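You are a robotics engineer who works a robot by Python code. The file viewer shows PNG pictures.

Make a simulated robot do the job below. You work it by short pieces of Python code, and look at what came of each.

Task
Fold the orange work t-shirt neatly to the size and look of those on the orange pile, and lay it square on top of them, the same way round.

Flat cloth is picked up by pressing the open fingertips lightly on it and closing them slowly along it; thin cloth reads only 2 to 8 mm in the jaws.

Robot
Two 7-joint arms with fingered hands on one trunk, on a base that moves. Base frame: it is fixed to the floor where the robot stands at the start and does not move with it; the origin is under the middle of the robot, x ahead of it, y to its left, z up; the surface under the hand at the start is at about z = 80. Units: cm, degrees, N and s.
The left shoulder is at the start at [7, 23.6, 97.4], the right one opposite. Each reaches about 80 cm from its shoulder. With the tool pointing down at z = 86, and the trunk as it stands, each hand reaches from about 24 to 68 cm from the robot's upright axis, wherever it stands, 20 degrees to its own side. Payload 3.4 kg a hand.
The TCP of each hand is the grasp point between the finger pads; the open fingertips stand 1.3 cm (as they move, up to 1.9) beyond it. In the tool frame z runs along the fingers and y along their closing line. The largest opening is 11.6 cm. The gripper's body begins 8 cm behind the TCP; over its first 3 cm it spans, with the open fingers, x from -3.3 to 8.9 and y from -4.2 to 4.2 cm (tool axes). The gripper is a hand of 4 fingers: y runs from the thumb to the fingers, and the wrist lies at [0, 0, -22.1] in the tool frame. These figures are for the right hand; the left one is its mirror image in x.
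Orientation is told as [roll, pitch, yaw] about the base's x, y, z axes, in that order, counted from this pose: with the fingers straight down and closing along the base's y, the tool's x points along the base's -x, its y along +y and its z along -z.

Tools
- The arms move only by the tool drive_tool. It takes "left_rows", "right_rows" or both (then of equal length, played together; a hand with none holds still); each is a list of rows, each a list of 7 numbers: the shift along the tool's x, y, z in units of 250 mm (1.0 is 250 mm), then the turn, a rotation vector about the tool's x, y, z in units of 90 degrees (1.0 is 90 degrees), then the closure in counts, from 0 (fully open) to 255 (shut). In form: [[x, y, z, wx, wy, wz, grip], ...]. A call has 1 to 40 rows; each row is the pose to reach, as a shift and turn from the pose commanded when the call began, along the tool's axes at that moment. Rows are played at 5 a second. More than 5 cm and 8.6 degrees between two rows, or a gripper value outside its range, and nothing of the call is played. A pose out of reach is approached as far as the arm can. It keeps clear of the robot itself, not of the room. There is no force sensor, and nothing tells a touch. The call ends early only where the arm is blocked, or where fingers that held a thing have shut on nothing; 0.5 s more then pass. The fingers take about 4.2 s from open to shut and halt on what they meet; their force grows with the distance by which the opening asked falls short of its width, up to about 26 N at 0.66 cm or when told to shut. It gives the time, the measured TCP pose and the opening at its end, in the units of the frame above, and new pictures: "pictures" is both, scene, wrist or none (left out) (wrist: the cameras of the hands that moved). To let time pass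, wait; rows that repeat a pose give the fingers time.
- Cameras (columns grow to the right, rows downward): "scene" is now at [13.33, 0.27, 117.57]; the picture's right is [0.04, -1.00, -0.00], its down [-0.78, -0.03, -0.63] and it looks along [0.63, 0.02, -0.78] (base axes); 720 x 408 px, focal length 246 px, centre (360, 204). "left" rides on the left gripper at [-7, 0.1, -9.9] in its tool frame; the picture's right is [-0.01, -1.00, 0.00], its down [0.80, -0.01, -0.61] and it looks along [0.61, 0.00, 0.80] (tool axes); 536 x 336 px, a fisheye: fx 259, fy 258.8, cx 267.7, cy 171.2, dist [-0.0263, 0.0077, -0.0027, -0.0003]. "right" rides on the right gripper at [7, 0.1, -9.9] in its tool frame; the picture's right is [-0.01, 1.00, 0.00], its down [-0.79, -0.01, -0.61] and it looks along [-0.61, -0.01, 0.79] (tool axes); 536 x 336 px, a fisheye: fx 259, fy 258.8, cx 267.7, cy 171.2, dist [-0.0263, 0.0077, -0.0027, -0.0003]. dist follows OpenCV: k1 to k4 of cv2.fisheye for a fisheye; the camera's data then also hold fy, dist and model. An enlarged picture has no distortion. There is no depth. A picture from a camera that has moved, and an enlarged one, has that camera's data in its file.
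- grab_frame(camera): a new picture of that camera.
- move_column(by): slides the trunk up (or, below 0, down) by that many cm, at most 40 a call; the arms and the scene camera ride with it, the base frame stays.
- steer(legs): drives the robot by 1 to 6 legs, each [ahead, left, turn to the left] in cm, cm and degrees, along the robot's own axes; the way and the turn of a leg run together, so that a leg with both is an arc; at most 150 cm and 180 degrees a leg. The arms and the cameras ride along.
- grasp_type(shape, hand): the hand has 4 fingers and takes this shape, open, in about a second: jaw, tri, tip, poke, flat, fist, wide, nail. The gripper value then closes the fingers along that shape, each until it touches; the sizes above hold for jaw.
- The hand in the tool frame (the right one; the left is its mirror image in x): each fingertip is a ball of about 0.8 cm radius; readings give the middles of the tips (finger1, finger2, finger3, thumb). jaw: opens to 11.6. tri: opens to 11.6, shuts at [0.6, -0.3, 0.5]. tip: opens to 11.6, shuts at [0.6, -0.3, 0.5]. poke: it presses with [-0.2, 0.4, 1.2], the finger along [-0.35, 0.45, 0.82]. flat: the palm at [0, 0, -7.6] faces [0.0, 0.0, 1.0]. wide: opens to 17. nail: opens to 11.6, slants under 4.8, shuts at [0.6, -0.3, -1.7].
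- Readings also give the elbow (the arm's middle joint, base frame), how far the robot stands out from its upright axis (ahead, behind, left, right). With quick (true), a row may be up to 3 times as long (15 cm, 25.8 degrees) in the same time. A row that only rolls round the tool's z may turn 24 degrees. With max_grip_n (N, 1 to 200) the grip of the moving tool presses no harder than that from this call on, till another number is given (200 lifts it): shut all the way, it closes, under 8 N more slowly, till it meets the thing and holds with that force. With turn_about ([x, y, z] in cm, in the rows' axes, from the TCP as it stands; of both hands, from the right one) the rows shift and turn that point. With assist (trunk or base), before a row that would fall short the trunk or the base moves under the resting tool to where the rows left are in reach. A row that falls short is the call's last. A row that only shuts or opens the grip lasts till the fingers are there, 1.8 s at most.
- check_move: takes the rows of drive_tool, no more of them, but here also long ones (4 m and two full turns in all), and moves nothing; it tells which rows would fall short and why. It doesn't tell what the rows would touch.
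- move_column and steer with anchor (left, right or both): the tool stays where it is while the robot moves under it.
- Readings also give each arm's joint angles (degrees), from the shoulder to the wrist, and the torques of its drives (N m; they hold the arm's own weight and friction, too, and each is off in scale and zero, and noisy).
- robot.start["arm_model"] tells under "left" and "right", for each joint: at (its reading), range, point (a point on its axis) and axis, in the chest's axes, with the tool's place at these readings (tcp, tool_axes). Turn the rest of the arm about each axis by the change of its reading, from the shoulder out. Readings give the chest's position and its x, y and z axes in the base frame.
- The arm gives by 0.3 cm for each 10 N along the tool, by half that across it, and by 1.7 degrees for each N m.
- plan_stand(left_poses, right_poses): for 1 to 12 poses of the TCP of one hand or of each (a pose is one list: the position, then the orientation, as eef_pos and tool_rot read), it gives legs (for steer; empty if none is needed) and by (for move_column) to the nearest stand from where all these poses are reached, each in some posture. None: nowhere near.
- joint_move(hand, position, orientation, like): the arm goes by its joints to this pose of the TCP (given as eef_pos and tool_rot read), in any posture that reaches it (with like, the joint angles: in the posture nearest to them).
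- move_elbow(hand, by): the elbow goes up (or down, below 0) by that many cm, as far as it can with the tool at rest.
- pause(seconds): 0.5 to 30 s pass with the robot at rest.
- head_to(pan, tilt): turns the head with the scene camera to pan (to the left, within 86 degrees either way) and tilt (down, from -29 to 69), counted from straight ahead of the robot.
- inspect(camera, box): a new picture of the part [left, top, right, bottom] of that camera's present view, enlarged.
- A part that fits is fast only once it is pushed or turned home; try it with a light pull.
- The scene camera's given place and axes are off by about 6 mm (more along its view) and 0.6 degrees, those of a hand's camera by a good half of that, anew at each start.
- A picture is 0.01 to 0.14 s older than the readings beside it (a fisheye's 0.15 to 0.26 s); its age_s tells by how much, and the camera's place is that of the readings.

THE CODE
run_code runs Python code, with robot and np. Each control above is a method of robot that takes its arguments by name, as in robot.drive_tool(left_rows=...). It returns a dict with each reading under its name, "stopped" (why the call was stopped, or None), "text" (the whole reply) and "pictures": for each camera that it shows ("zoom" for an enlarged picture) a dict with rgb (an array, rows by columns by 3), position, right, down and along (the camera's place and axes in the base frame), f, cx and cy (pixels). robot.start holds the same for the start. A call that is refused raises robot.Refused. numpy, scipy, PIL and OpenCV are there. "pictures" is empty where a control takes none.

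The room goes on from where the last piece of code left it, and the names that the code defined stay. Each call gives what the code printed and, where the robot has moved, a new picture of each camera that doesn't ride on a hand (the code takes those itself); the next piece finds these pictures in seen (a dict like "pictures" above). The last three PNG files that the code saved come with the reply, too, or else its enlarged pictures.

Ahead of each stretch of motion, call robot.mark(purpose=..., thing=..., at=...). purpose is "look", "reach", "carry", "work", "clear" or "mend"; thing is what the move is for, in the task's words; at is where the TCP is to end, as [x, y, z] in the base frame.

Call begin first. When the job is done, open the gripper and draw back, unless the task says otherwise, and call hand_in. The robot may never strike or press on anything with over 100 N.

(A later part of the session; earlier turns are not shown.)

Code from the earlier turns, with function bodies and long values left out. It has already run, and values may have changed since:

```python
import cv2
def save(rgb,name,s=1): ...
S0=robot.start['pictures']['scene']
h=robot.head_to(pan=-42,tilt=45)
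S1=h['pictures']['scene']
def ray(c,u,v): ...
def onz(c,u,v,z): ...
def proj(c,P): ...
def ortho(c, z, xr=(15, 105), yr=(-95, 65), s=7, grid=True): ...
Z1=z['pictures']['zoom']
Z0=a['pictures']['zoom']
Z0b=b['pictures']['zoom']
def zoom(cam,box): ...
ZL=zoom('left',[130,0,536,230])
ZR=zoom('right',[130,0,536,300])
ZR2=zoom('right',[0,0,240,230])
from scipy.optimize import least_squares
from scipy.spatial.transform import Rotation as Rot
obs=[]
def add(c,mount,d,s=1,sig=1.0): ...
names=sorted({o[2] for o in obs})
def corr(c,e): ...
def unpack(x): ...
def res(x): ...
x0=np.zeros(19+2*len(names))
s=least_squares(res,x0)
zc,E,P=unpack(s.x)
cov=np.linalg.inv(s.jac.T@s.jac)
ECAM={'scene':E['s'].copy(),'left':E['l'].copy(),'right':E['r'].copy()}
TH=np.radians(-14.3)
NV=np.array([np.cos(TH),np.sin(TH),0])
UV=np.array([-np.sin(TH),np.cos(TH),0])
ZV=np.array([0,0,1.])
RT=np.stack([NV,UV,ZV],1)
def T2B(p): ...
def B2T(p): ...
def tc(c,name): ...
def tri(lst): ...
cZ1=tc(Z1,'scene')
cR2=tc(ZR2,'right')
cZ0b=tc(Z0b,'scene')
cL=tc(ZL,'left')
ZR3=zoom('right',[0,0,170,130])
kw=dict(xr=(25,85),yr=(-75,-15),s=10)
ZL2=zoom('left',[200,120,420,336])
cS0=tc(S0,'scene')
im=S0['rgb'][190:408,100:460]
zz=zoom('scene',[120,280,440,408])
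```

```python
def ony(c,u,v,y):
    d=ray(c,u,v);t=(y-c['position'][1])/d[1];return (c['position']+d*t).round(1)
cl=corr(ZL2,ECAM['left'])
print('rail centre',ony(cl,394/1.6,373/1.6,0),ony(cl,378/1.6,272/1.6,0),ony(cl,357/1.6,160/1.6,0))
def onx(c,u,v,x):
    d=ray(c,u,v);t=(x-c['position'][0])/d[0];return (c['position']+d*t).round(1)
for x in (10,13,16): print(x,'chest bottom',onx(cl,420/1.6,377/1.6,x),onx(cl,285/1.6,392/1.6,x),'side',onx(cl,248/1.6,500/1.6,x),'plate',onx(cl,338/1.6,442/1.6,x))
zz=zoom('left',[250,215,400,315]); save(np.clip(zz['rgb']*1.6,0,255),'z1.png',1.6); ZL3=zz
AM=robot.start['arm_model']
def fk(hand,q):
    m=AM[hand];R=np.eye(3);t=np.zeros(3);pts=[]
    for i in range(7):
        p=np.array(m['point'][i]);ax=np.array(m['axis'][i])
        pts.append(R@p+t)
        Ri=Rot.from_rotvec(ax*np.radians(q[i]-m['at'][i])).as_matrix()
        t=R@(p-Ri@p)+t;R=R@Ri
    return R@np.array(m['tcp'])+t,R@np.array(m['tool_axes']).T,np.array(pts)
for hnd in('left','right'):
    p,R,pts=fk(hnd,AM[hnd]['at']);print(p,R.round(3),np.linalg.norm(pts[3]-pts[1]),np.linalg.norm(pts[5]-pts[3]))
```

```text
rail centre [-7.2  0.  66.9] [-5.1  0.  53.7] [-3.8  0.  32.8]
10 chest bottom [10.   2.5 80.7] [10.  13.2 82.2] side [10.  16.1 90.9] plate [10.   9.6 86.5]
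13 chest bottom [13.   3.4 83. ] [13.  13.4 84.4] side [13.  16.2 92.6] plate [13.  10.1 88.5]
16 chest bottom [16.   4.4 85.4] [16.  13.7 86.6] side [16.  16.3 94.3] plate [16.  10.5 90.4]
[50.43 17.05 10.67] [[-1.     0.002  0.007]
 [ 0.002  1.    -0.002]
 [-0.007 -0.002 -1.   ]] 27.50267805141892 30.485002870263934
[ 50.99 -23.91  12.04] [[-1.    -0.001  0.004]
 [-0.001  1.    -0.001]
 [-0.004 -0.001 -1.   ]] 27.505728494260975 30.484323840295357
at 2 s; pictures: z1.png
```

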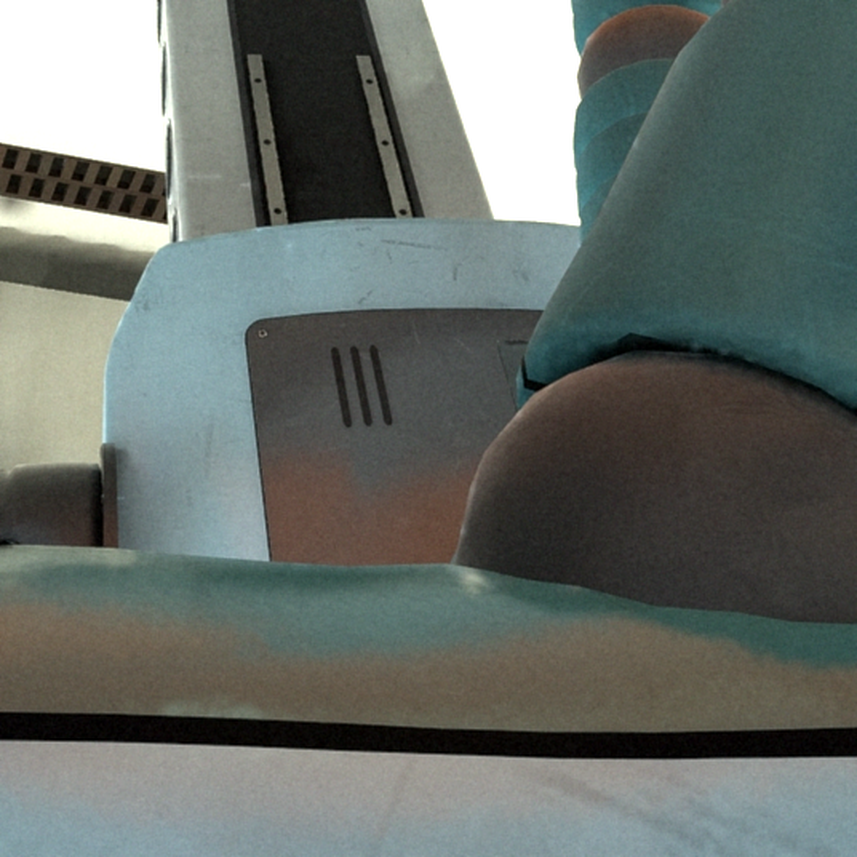

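```python
R0M=np.diag([-1.,1,-1])
def rpy2R(r): return Rot.from_euler('xyz',r,degrees=True).as_matrix()@R0M
def R2rpy(R): return Rot.from_matrix(R@R0M).as_euler('xyz',degrees=True)
ST={'last':h}
CMD={}; GR={'left':0,'right':0}
def meas(hand,r=None):
    r=r or ST['last']
    return B2T(r[hand+'_eef_pos']),RT.T@rpy2R(r[hand+'_tool_rot'])
def sync(hands=('left','right')):
    for hd in hands: CMD[hd]=meas(hd)
def basepose(r=None):
    r=r or ST['last']
    c=B2T(r['chest position']);ax=B2T(r['chest axes'][0])
    return np.array([c[0],c[1],np.degrees(np.arctan2(ax[1],ax[0])),c[2]])
def show(r=None,full=False):
    r=r or ST['last']
    print('t',r['clock'],'stopped',r['stopped'],'base(n,u,head,z)',basepose(r).round(1))
    for hd in('left','right'):
        p,R=meas(hd,r)
        print(' ',hd,p.round(2),R2rpy(R).round(1),'w',r[hd+'_grip_width'],'q',r[hd+'_joint angles'],'elb',B2T(r[hd+'_elbow']).round(0))
        if full: print('     tips',r[hd+'_fingertips'],'tq',r[hd+'_joint torques'])
def leg_to(n,u,hd):
    b=basepose();th=np.radians(hd-b[2]);a=np.radians(b[2])+th/2
    d=np.array([n-b[0],u-b[1]]);k=np.sinc(th/2/np.pi)
    return [float((np.cos(a)*d[0]+np.sin(a)*d[1])/k),float((-np.sin(a)*d[0]+np.cos(a)*d[1])/k),float(np.degrees(th))]
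show()
robot.mark(purpose='reach',thing='orange work t-shirt',at=T2B([78.8,42,81.5]).round(1).tolist())
ST['last']=robot.move_column(by=18); show()
lg=leg_to(20.5,11.8,0);print(lg)
ST['last']=robot.steer(legs=[lg]); show()
ST['last']=robot.head_to(pan=0,tilt=55); show()
S2=ST['last']['pictures']['scene']
save(ortho(tc(S2,'scene'),80.6,xr=(20,115),yr=(-85,80),s=7),'o1.png')
```

```text
t 1.5 stopped None base(n,u,head,z) [ 0.3  0.  14.3 97.4]
  left [ 45.29  29.06 107.8 ] [-0.1  0.  14.2] w 11.59 q [145.3, 10.9, -136.9, 48.7, -31.8, 107.4, -66.7] elb [ 17.  32. 119.]
  right [ 55.98 -10.5  109.14] [ 0.   0.2 14.4] w 11.59 q [139.9, 19.1, -124.5, 42.4, -48.1, 115.3, 108.3] elb [ 32. -23. 117.]
t 4.4 stopped None base(n,u,head,z) [4.000e-01 1.000e-01 1.430e+01 1.154e+02]
  left [ 45.34  29.13 125.69] [-0.1  0.  14.2] w 11.59 q [145.4, 11.0, -137.0, 48.9, -31.8, 107.3, -66.7] elb [ 17.  32. 137.]
  right [ 55.97 -10.44 127.04] [ 0.   0.2 14.3] w 11.59 q [140.2, 19.2, -124.8, 43.0, -47.7, 115.1, 108.5] elb [ 32. -23. 135.]
[21.49543630900019, 9.154190321098048, -14.3]
t 7.1 stopped None base(n,u,head,z) [ 20.3  11.6  -0.3 115.4]
  left [ 71.11  28.3  125.81] [-0.1  0.  -0.4] w 11.59 q [145.4, 11.0, -136.9, 48.8, -31.7, 107.3, -66.7] elb [ 44.  38. 137.]
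  right [ 71.45 -12.65 127.17] [ 0.   0.1 -0.2] w 11.59 q [140.2, 19.1, -124.8, 42.6, -47.7, 115.2, 108.3] elb [ 45. -19. 135.]
t 8.6 stopped None base(n,u,head,z) [ 20.4  11.6  -0.3 115.4]
  left [ 71.22  28.32 125.75] [-0.1  0.  -0.4] w 11.59 q [145.4, 10.9, -136.9, 48.7, -31.7, 107.4, -66.7] elb [ 44.  38. 137.]
  right [ 71.57 -12.64 127.12] [ 0.   0.2 -0.3] w 11.59 q [140.1, 19.0, -124.8, 42.5, -47.7, 115.2, 108.3] elb [ 45. -19. 135.]
at 9 s; pictures: scene, o1.png
```

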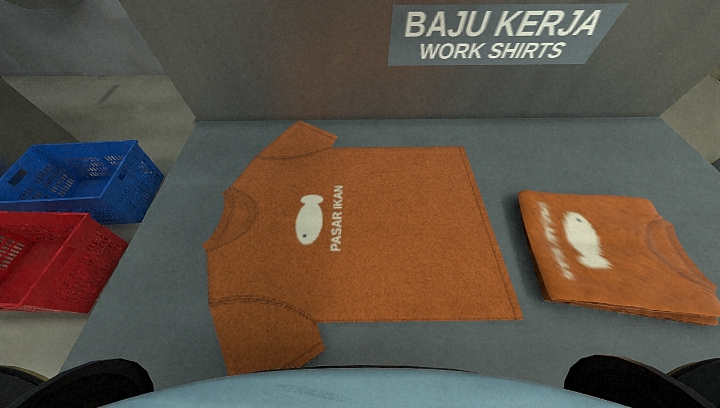

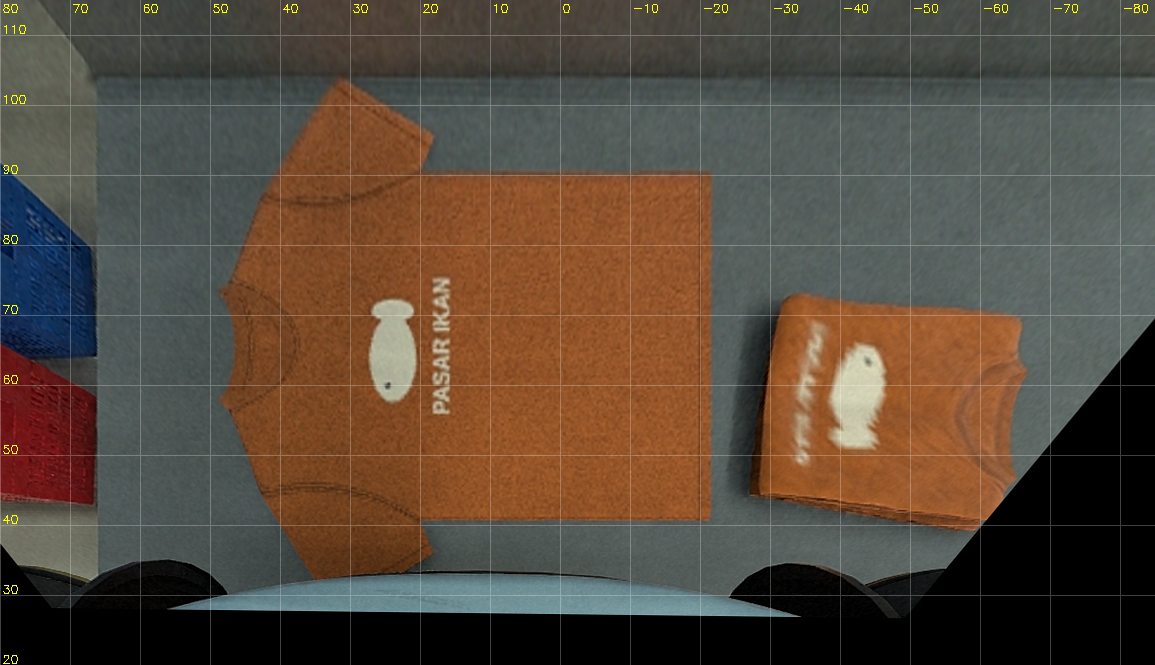

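```python
ZP=zoom('scene',[500,170,720,340]); save(ZP['rgb'],'z1.png',1.5)
ZRp=zoom('right',[0,0,200,150])
kw=dict(xr=(30,80),yr=(-70,-20),s=12)
PILE0=ortho(tc(ZP,'scene'),83.9,**kw)
save(np.hstack([PILE0,ortho(tc(ZRp,'right'),83.9,**kw)]),'o2.png')
def ori(yaw=90,tilt=0,side=0):
    # tilt>0: fingers point away (+n); side>0: fingers point to +u
    return (Rot.from_rotvec([np.radians(side),0,0])*Rot.from_rotvec([0,-np.radians(tilt),0])*Rot.from_rotvec([0,0,np.radians(yaw)])).as_matrix()@R0M
def cnt(w): return float(np.clip(255*(1-w/11.6),0,255))
def rows_of(hand,poses):
    pc,Rc=CMD[hand]
    return [[*(Rc.T@(np.asarray(p)-pc)/25),*(Rot.from_matrix(Rc.T@R).as_rotvec()/(np.pi/2)),g] for p,R,g in poses]
def fl(rows): return [[float(x) for x in r[:6]]+[int(round(r[6]))] for r in rows]
def check(**k):
    r=robot.check_move(**{hd+'_rows':fl(rows_of(hd,v)) for hd,v in k.items()}); print(r['text'][:900]); return r
sync()
def seq(u): return [([78.8,u,86],ori(),145),([78.8,u,81.5],ori(),145),([78.8,u,95],ori(),255),([80,u,115],ori(90,30),255),([86,u,135],ori(90,60),255),([75,u,120],ori(90,40),255),([62,u,105],ori(90,25),255)]
c=check(left=seq(42),right=seq(-18.5))
```

```text
every row is in reach
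left fingertips at the last pose, as now bent (base frame): [[65.2, 28.7, 101.8], [64.3, 25.0, 101.8], [75.8, 22.1, 107.4], [76.8, 25.8, 107.4]]
right fingertips at the last pose, as now bent (base frame): [[49.3, -33.6, 101.8], [50.3, -29.9, 101.8], [61.8, -32.9, 107.4], [60.9, -36.6, 107.4]]
at 9 s; pictures: scene, z1.png, o2.png
```

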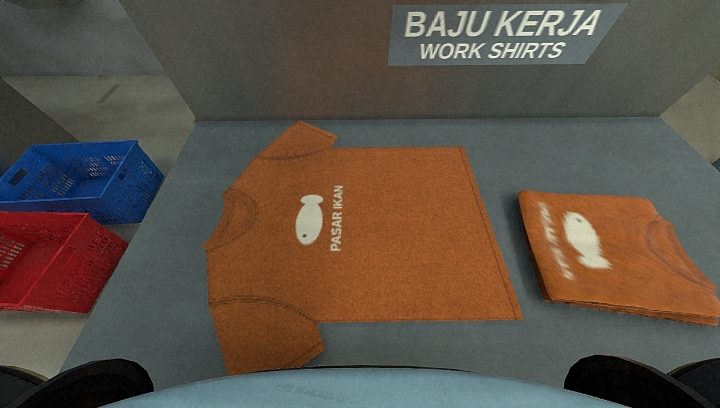

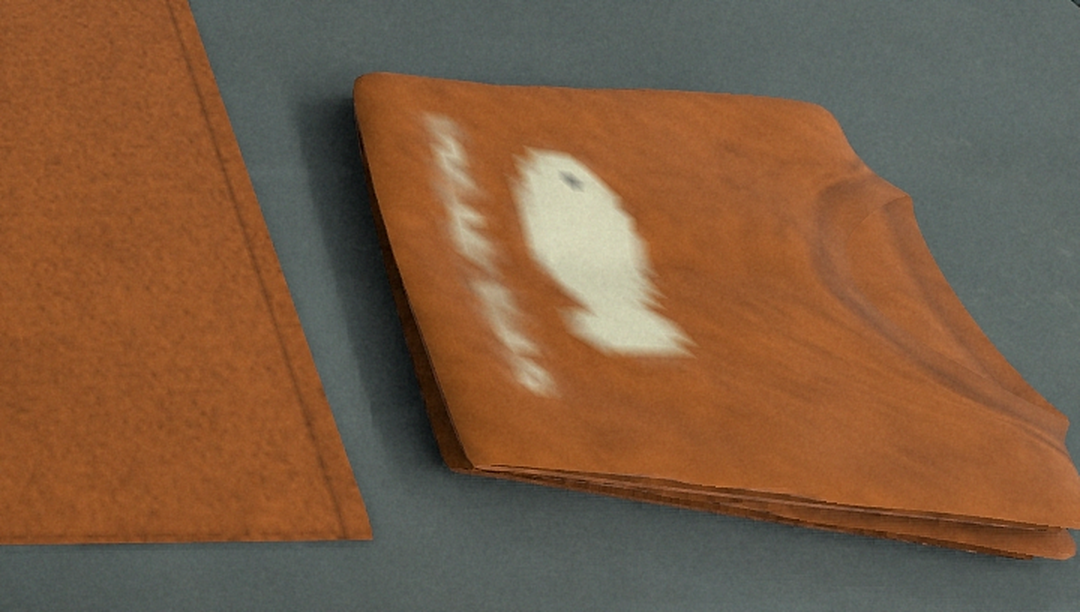

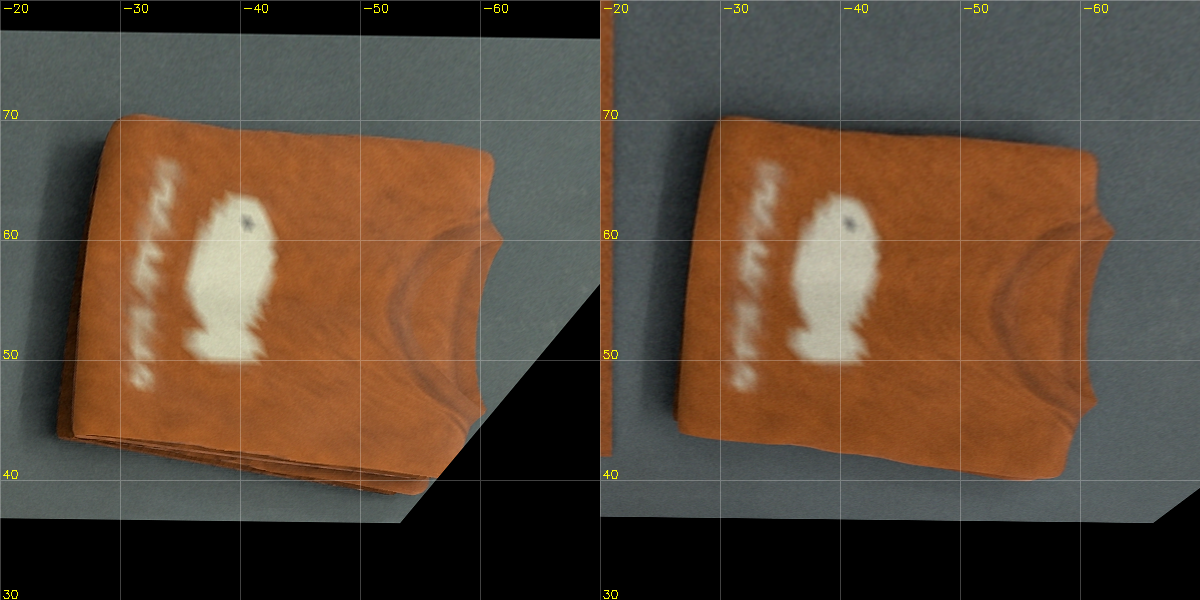

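```python
from scipy.interpolate import PchipInterpolator
from scipy.spatial.transform import Slerp
def make(wps,v=3.0,w=6.5,ease=True,n=None,lin=False):
    # wps: {hand:[(p,R,g),...]}, same count; starts from CMD
    full={hd:[(CMD[hd][0],CMD[hd][1],GR[hd])]+[(np.asarray(p,float),R,g) for p,R,g in l] for hd,l in wps.items()}
    m=len(next(iter(full.values())));T=[0]
    for i in range(1,m):
        c=1e-3
        for l in full.values():
            c=max(c,np.linalg.norm(l[i][0]-l[i-1][0])/v,np.degrees(Rot.from_matrix(l[i-1][1].T@l[i][1]).magnitude())/w,abs(l[i][2]-l[i-1][2])/12)
        T.append(T[-1]+c)
    T=np.array(T);N=n or int(np.ceil(T[-1]+(2 if ease else 0)))
    x=np.arange(1,N+1)/N
    if ease and N>=4:
        a=min(.4,2/N);vm=1/(1-a)
        x=np.where(x<a,vm*x*x/(2*a),np.where(x>1-a,1-vm*(1-x)**2/(2*a),vm*(x-a/2)))
    t=np.clip(x*T[-1],0,T[-1]);out={}
    for hd,l in full.items():
        Ps=np.array([q[0] for q in l])
        Pp=np.stack([np.interp(t,T,Ps[:,k]) for k in range(3)],1) if lin else PchipInterpolator(T,Ps)(t)
        Rs=Slerp(T,Rot.from_matrix([q[1] for q in l]))(t).as_matrix();G=np.interp(t,T,[q[2] for q in l])
        out[hd]=list(zip(Pp,Rs,G))
    return out
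def play(poses,quiet=False,**kw):
    N=len(next(iter(poses.values())))
    for i in range(0,N,40):
        part={hd:l[i:i+40] for hd,l in poses.items()}
        r=robot.drive_tool(**{hd+'_rows':fl(rows_of(hd,l)) for hd,l in part.items()},**kw); ST['last']=r
        for hd,l in part.items(): CMD[hd]=(np.array(l[-1][0],float),l[-1][1]);GR[hd]=l[-1][2]
        if r['stopped']:
            print('STOPPED',r['stopped']);print(r['text'][:600]);sync(poses.keys());break
    if not quiet: show()
    return r
def go(v=3.0,w=6.5,ease=True,n=None,lin=False,quiet=False,kw={},**wps): return play(make(wps,v,w,ease,n,lin),quiet,**kw)
def mark(p,at,thing='orange work t-shirt'): robot.mark(purpose=p,thing=thing,at=T2B(at).round(1).tolist())
def wrists(name='w.png',s=1.3):
    l=robot.grab_frame(camera='left')['pictures']['left'];r=robot.grab_frame(camera='right')['pictures']['right']
    save(np.hstack([l['rgb'],r['rgb']]),name,s);return l,r
mark('reach',[78.7,42,82])
go(left=[([78,41,95],ori(80),cnt(5.5)),([78.7,42,85],ori(),cnt(5))],right=[([78,-18,95],ori(80),cnt(5.5)),([78.7,-18.6,85],ori(),cnt(5))],v=3.5)
show(full=True)
l,r=wrists()
save(np.hstack([ortho(tc(l,'left'),80.6,xr=(60,100),yr=(20,55),s=14),ortho(tc(r,'right'),80.6,xr=(60,100),yr=(-30,5),s=14)]),'o1.png')
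```

```text
t 13.5 stopped None base(n,u,head,z) [ 20.4  11.6  -0.3 115.4]
  left [78.62 42.02 85.02] [-0.1  0.  89.9] w 5.0 q [99.9, 36.5, -125.6, 63.3, -68.3, 67.7, 20.2] elb [ 51.  49. 118.]
  right [ 78.58 -18.55  85.09] [-0.1  0.  89.9] w 5.03 q [99.1, 35.6, -124.0, 62.8, -69.3, 68.3, 20.8] elb [ 50. -26. 118.]
t 13.5 stopped None base(n,u,head,z) [ 20.4  11.6  -0.3 115.4]
  left [78.62 42.02 85.02] [-0.1  0.  89.9] w 5.0 q [99.9, 36.5, -125.6, 63.3, -68.3, 67.7, 20.2] elb [ 51.  49. 118.]
     tips [[-1.88, 3.31, 0.52], [1.95, 3.29, 0.4], [1.89, -3.32, 0.42], [-1.91, -3.33, 0.42]] tq [15.66, 0.19, 3.4, -1.76, -0.16, -0.05, 0.06]
  right [ 78.58 -18.55  85.09] [-0.1  0.  89.9] w 5.03 q [99.1, 35.6, -124.0, 62.8, -69.3, 68.3, 20.8] elb [ 50. -26. 118.]
     tips [[1.89, 3.36, 0.55], [-1.87, 3.25, 0.48], [-1.87, -3.31, 0.46], [1.88, -3.3, 0.43]] tq [14.64, 0.03, 4.65, -1.95, -0.11, -0.05, -0.11]
at 13 s; pictures: scene, w.png, o1.png
```

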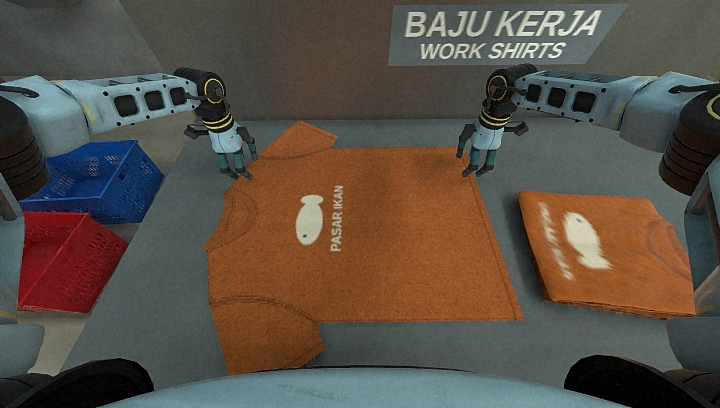

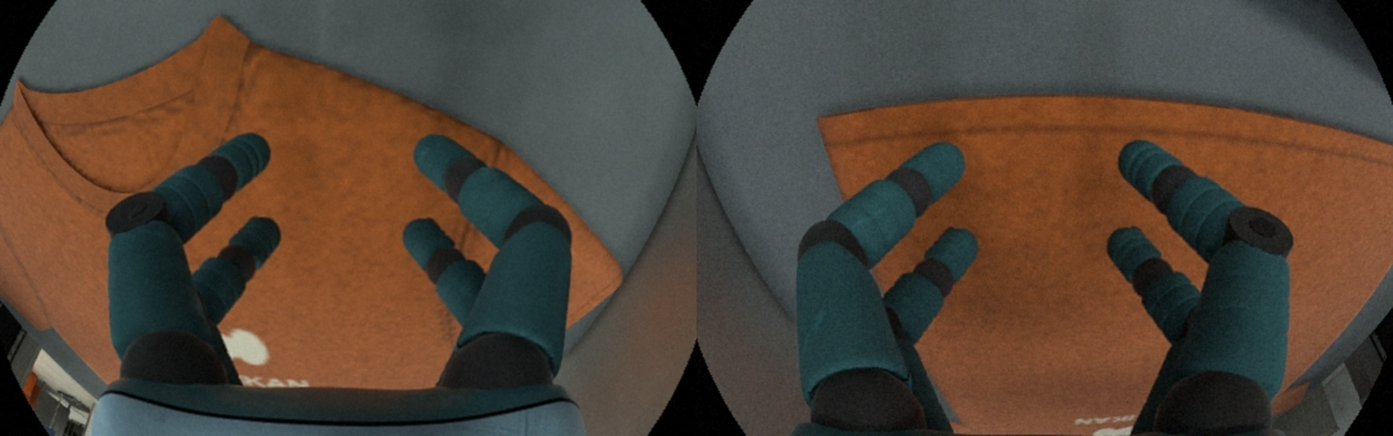

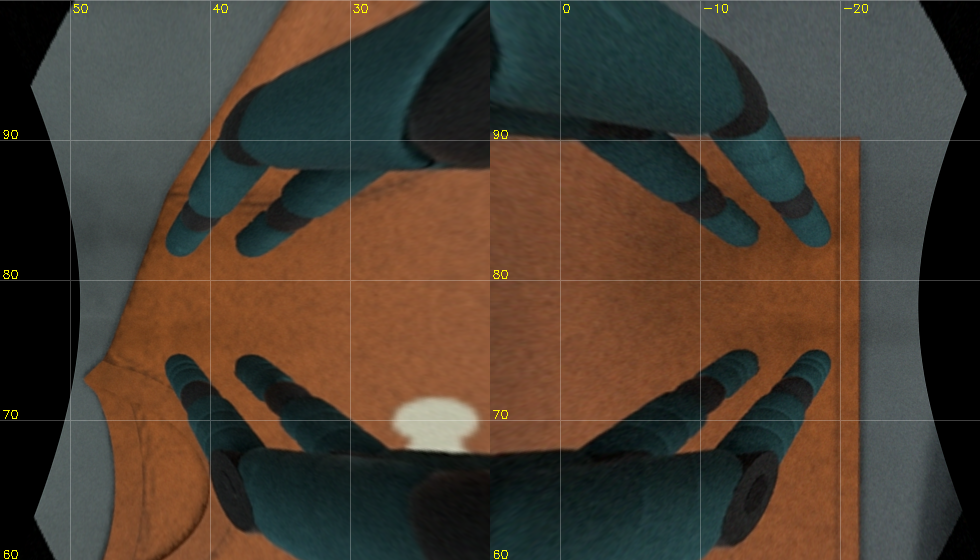

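```python
def tips(hd,r=None):
    r=r or ST['last'];p,R=meas(hd,r);return p+np.array(r[hd+'_fingertips'])@R.T
def rep():
    for hd in('left','right'):
        r=ST['last'];print(hd,'cmd z',CMD[hd][0][2].round(2),'z',meas(hd)[0][2].round(2),'tipbottom',(tips(hd)[:,2]-0.8).round(2),'w',r[hd+'_grip_width'],'tq',r[hd+'_joint torques'][:4])
go(left=[([78.7,41.8,81.6],ori(),cnt(5))],right=[([78.7,-18.5,81.6],ori(),cnt(5))],v=1.2,quiet=True);rep()
go(left=[([78.7,41.8,81.2],ori(),cnt(5))],right=[([78.7,-18.5,81.2],ori(),cnt(5))],n=2,quiet=True);rep()
l,r=wrists()
```

```text
left cmd z 81.6 z 81.68 tipbottom [80.36 80.48 80.46 80.46] w 5.0 tq [14.86, -0.42, 3.47, -2.13]
right cmd z 81.6 z 81.71 tipbottom [80.35 80.42 80.46 80.49] w 5.03 tq [14.48, -0.38, 4.23, -2.24]
left cmd z 81.2 z 81.54 tipbottom [80.26 80.34 80.33 80.32] w 5.03 tq [12.08, -0.11, 2.03, -1.73]
right cmd z 81.2 z 81.53 tipbottom [80.17 80.24 80.28 80.31] w 5.03 tq [11.5, -0.75, 3.18, -1.72]
at 16 s; pictures: scene, w.png
```

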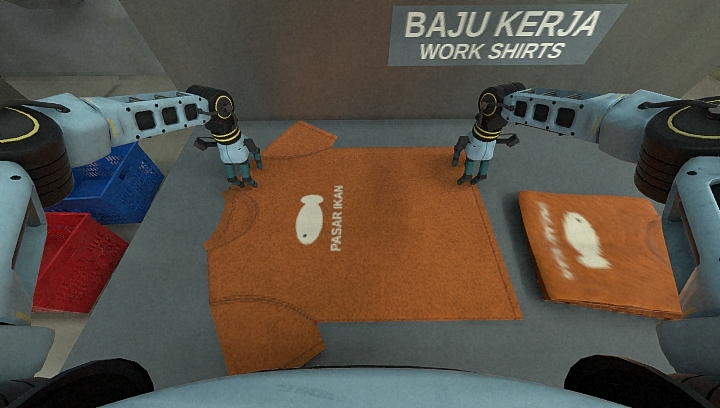

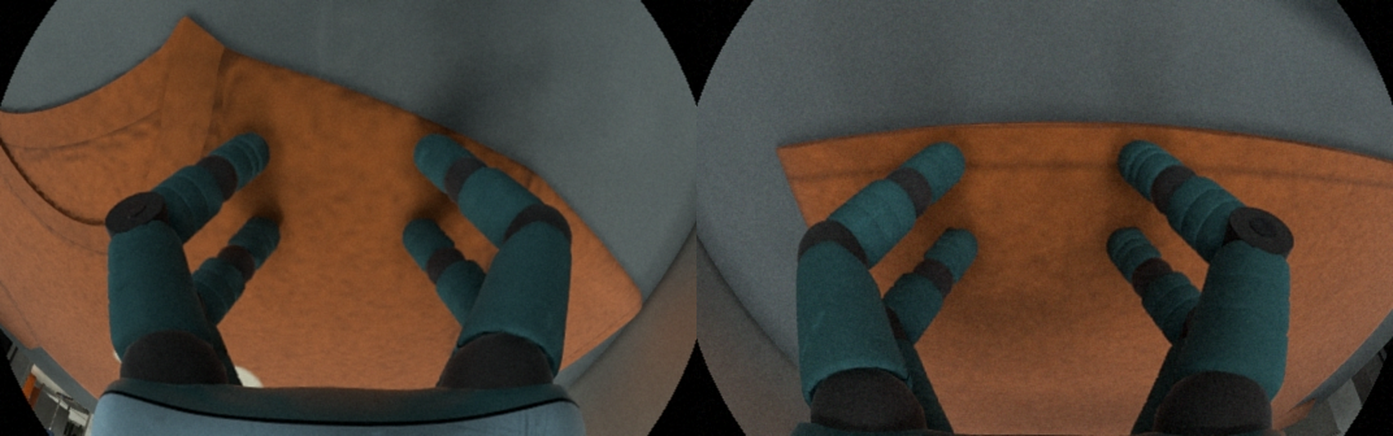

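```python
def close(hands,n=14,dz=0,hold=3,to=255):
    poses={}
    for hd in hands:
        p,R=CMD[hd];g0=GR[hd]
        poses[hd]=[(p+np.array([0,0,dz*min(1,(i+1)/n)]),R,g0+(to-g0)*min(1,(i+1)/n)) for i in range(n+hold)]
    return play(poses,quiet=True)
mark('work',[78.7,41.8,81.4])
close(['left','right']);rep()
l,r=wrists()
a=zoom('left',[170,50,370,220]);b=zoom('right',[170,50,370,220])
save(np.hstack([a['rgb'],b['rgb']]),'z1.png',1.2)
```

```text
left cmd z 81.2 z 81.41 tipbottom [80.35 80.35 80.39 80.41] w 1.02 tq [13.4, 0.22, 2.51, -1.49]
right cmd z 81.2 z 81.36 tipbottom [80.43 80.33 80.4  80.4 ] w 1.12 tq [13.68, 0.32, 3.81, -2.12]
at 24 s; pictures: scene, w.png, z1.png
```

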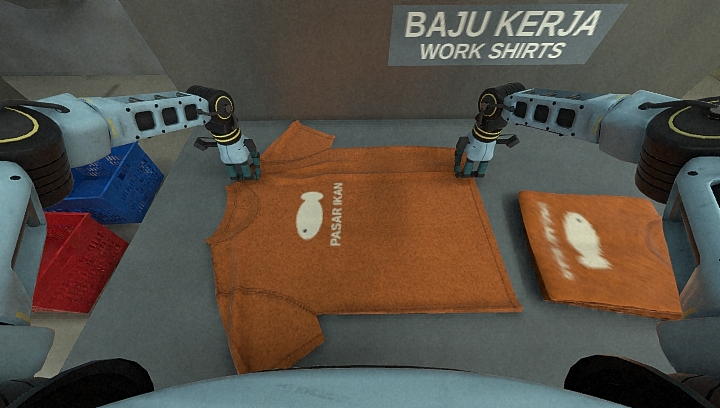

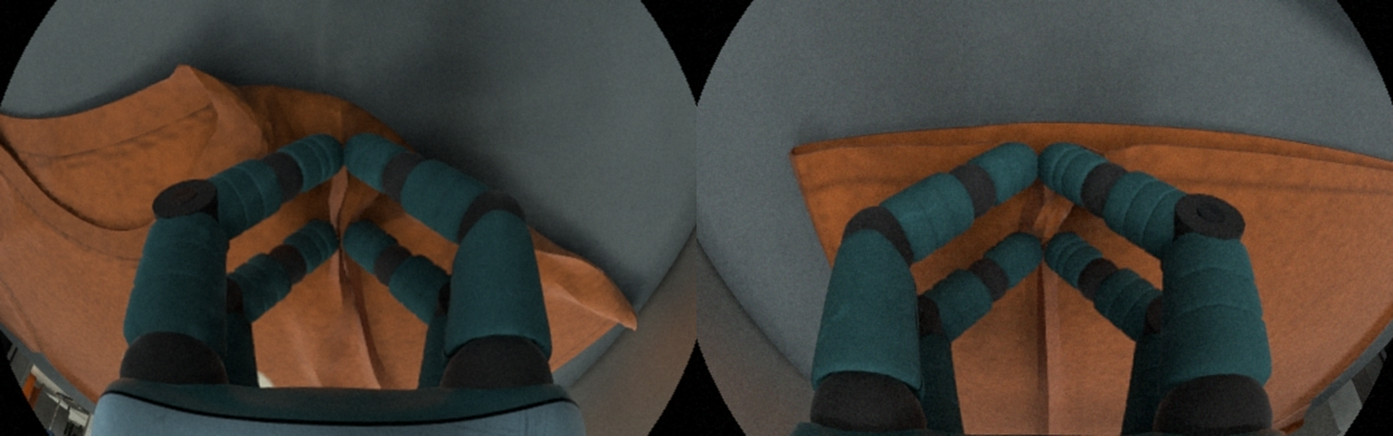

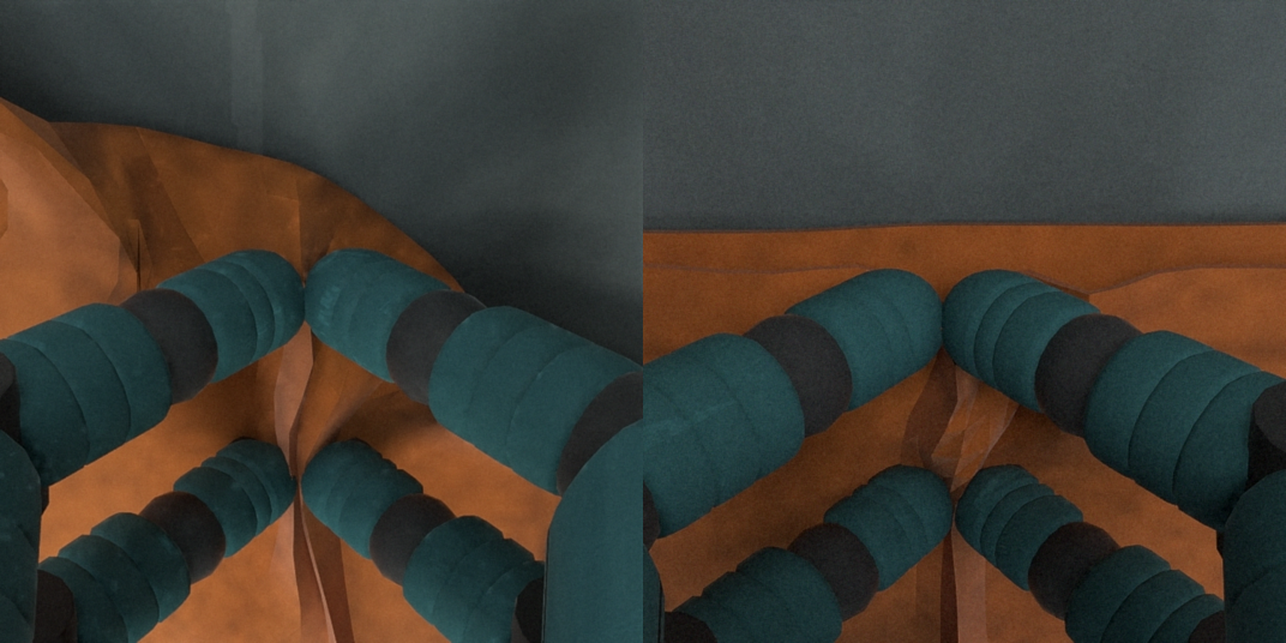

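```python
print(ST['last']['left_fingertips'],ST['last']['right_fingertips'])
go(left=[([78.7,41.8,88],ori(),255)],right=[([78.7,-18.5,88],ori(),255)],v=1.2);rep()
l,r=wrists()
a=zoom('left',[110,0,420,260]);b=zoom('right',[110,0,420,260])
save(np.hstack([a['rgb'],b['rgb']]),'z1.png',1.2)
save(zoom('scene',[400,120,560,330])['rgb'],'z2.png',1.3)
```

```text
[[-1.89, 0.76, 0.26], [1.84, 0.83, 0.26], [1.94, -0.75, 0.22], [-1.87, -0.89, 0.2]] [[1.95, 0.61, 0.13], [-1.99, 0.8, 0.23], [-1.86, -0.77, 0.16], [1.8, -0.89, 0.16]]
t 26.2 stopped None base(n,u,head,z) [ 20.4  11.6  -0.3 115.3]
  left [78.57 41.82 88.02] [-0.1  0.1 89.9] w 0.99 q [103.3, 37.7, -124.2, 65.4, -68.7, 71.3, 21.2] elb [ 50.  50. 119.]
  right [ 78.58 -18.46  88.04] [-0.1  0.  89.9] w 1.12 q [103.7, 36.0, -125.6, 64.5, -67.2, 70.8, 21.0] elb [ 50. -26. 119.]
left cmd z 88.0 z 88.02 tipbottom [86.96 86.96 87.   87.02] w 0.99 tq [15.8, -0.38, 3.79, -2.13]
right cmd z 88.0 z 88.04 tipbottom [87.11 87.01 87.08 87.08] w 1.12 tq [14.94, -0.85, 4.97, -2.91]
at 26 s; pictures: scene, w.png, z1.png, z2.png
```

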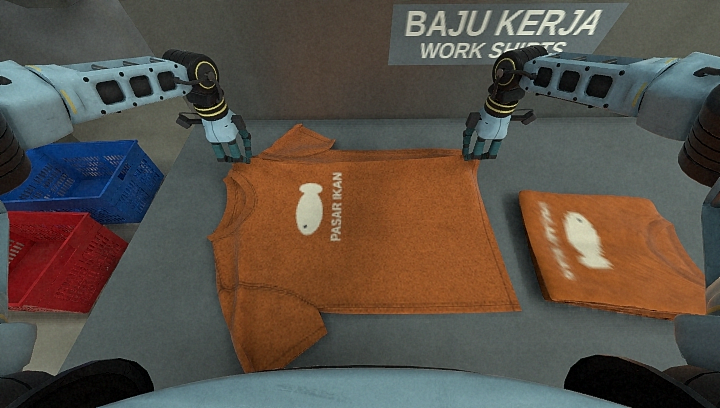

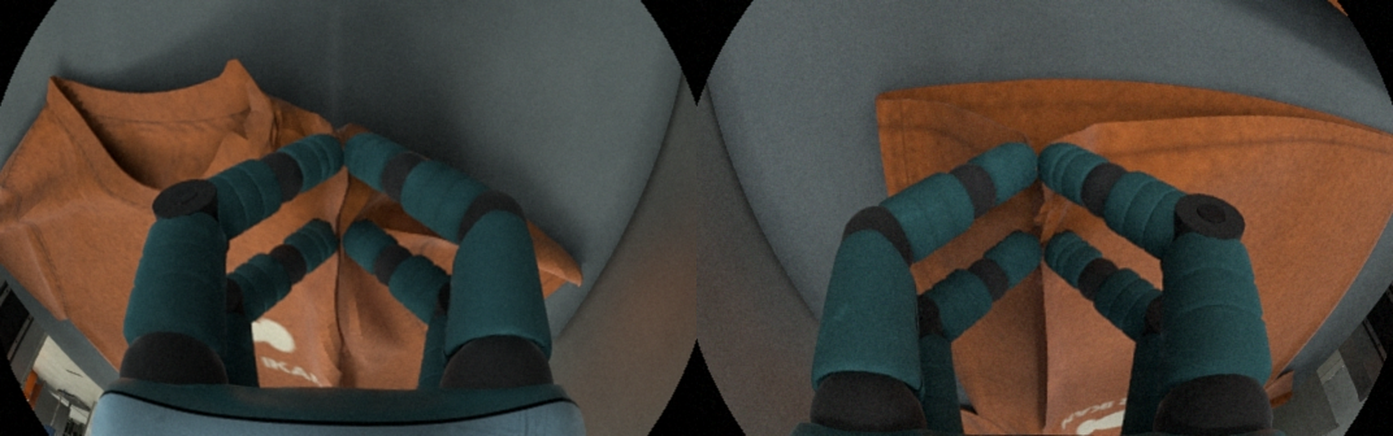

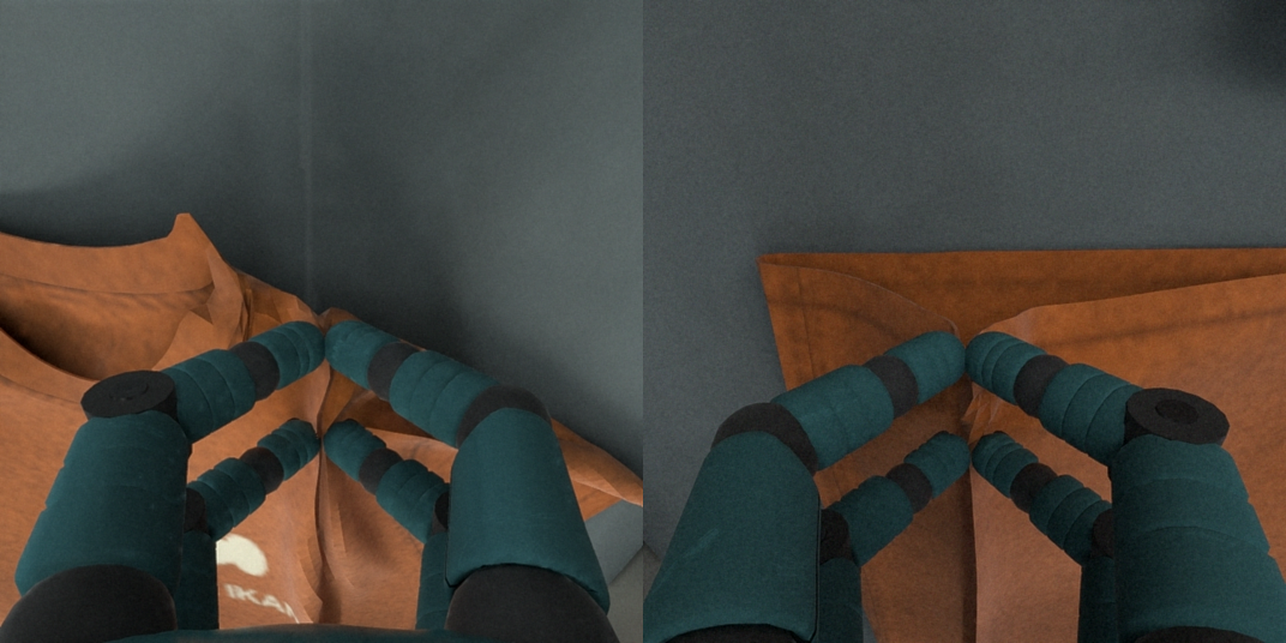

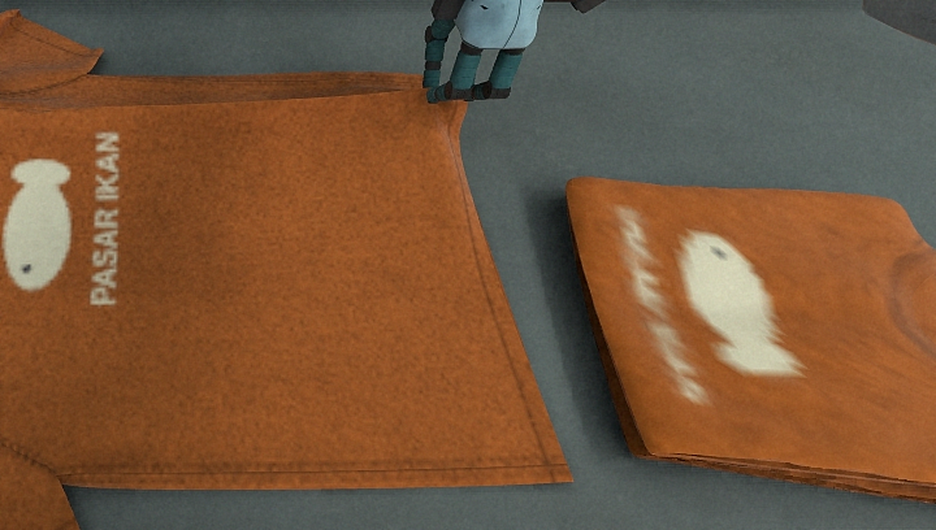

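```python
mark('mend',[80.5,-17.5,84])
go(right=[([78.7,-16.6,81.5],ori(),255)],v=1.5,quiet=True)
p=CMD['right'][0]
play({'right':[(p+[0,0,0.1],ori(),g) for g in np.linspace(255,cnt(5.5),9)[1:]]},quiet=True);rep()
go(right=[([78.9,-16.8,84.2],ori(80),cnt(5.5)),([80.5,-17.5,84.5],ori(0),cnt(5))],v=1.5,w=8)
l,r=wrists()
b=zoom('right',[110,0,420,260])
save(np.hstack([b['rgb'],cv2.resize(ortho(tc(r,'right'),80.4,xr=(70,100),yr=(-32,-2),s=18),(536,536))]),'z1.png',1.3)
save(zoom('scene',[400,120,560,230])['rgb'],'z2.png',1.3)
```

```text
left cmd z 88.0 z 88.01 tipbottom [86.95 86.95 86.99 87.01] w 0.99 tq [15.37, -0.33, 3.8, -2.14]
right cmd z 81.6 z 81.7 tipbottom [80.31 80.53 80.46 80.41] w 5.41 tq [14.57, 0.06, 4.32, -2.38]
t 35.1 stopped None base(n,u,head,z) [ 20.5  11.6  -0.3 115.4]
  left [78.57 41.82 88.01] [ 0.   0.1 89.9] w 0.99 q [103.2, 37.7, -124.3, 65.4, -68.8, 71.2, 21.2] elb [ 50.  50. 119.]
  right [ 80.41 -17.43  84.56] [0.  0.2 0.1] w 5.1 q [96.5, 29.5, -124.3, 53.5, -65.7, 69.2, 107.3] elb [ 52. -24. 117.]
at 35 s; pictures: scene, w.png, z1.png, z2.png
```

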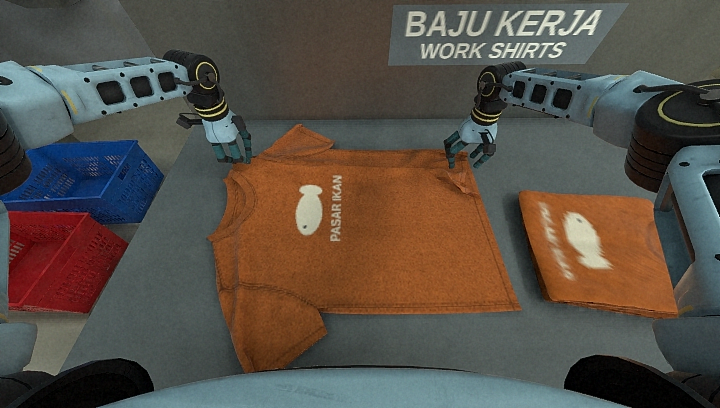

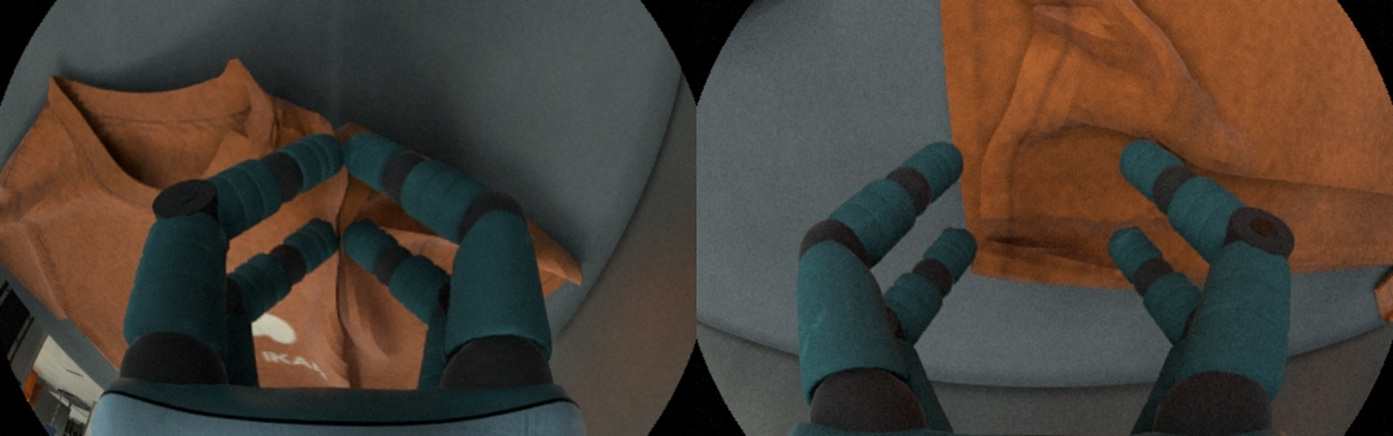

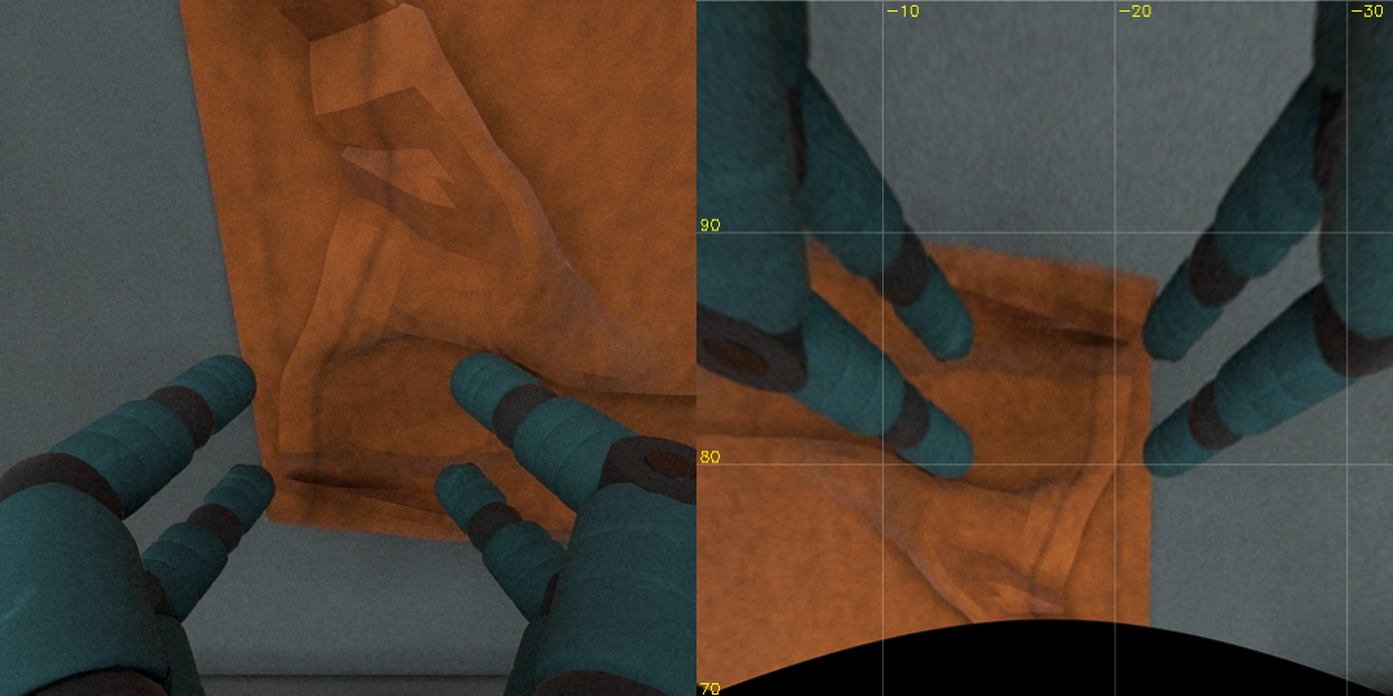

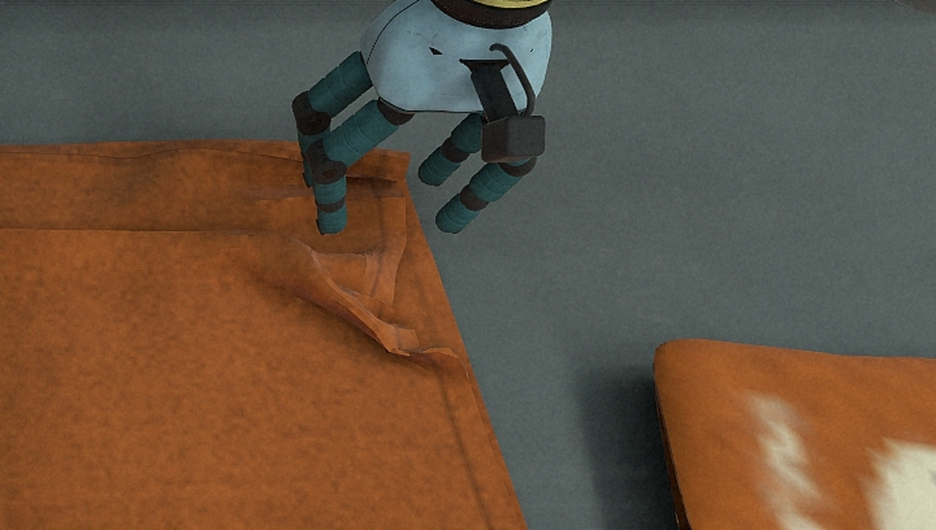

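```python
mark('mend',[80.2,-18.2,81.4])
go(right=[([80.2,-18.2,81.1],ori(0),cnt(4.3))],v=1.2,quiet=True);rep()
b0=zoom('right',[150,20,390,240])
p,R=CMD['right'];g0=GR['right'];n=13
play({'right':[(p+np.array([0,1.6,-0.1])*min(1,(i+1)/n),R,g0+(255-g0)*min(1,(i+1)/n)) for i in range(n+2)]},quiet=True);rep()
b1=zoom('right',[150,20,390,240])
go(right=[([80.2,-17.2,88],ori(0),255)],v=1.3);rep()
b2=zoom('right',[110,0,420,260])
save(np.hstack([b0['rgb'],b1['rgb'],b2['rgb']]),'z1.png',1.0)
save(zoom('scene',[400,120,560,230])['rgb'],'z2.png',1.3)
```

```text
left cmd z 88.0 z 88.04 tipbottom [86.98 86.98 87.02 87.04] w 0.99 tq [14.93, -0.8, 3.84, -2.43]
right cmd z 81.1 z 81.45 tipbottom [80.23 80.26 80.24 80.13] w 4.39 tq [11.88, 1.03, 2.24, -1.83]
left cmd z 88.0 z 88.06 tipbottom [87.   87.   87.04 87.06] w 0.99 tq [15.98, 0.01, 3.71, -1.92]
right cmd z 81.0 z 81.26 tipbottom [80.35 80.2  80.33 80.27] w 1.39 tq [12.58, -0.54, 3.55, -0.7]
t 41.8 stopped None base(n,u,head,z) [ 20.5  11.6  -0.3 115.4]
  left [78.6  41.84 88.04] [ 0.   0.1 89.9] w 0.99 q [103.2, 37.7, -124.2, 65.3, -68.7, 71.2, 21.1] elb [ 50.  50. 119.]
  right [ 80.12 -17.11  88.07] [-0.1  0.   0.1] w 1.33 q [100.9, 31.6, -123.4, 57.9, -66.7, 72.3, 109.6] elb [ 51. -24. 118.]
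left cmd z 88.0 z 88.04 tipbottom [86.98 86.98 87.02 87.04] w 0.99 tq [15.3, -0.39, 3.64, -1.81]
right cmd z 88.0 z 88.07 tipbottom [87.17 87.01 87.04 87.08] w 1.33 tq [15.16, -0.71, 4.61, -2.55]
at 42 s; pictures: scene, z1.png, z2.png
```

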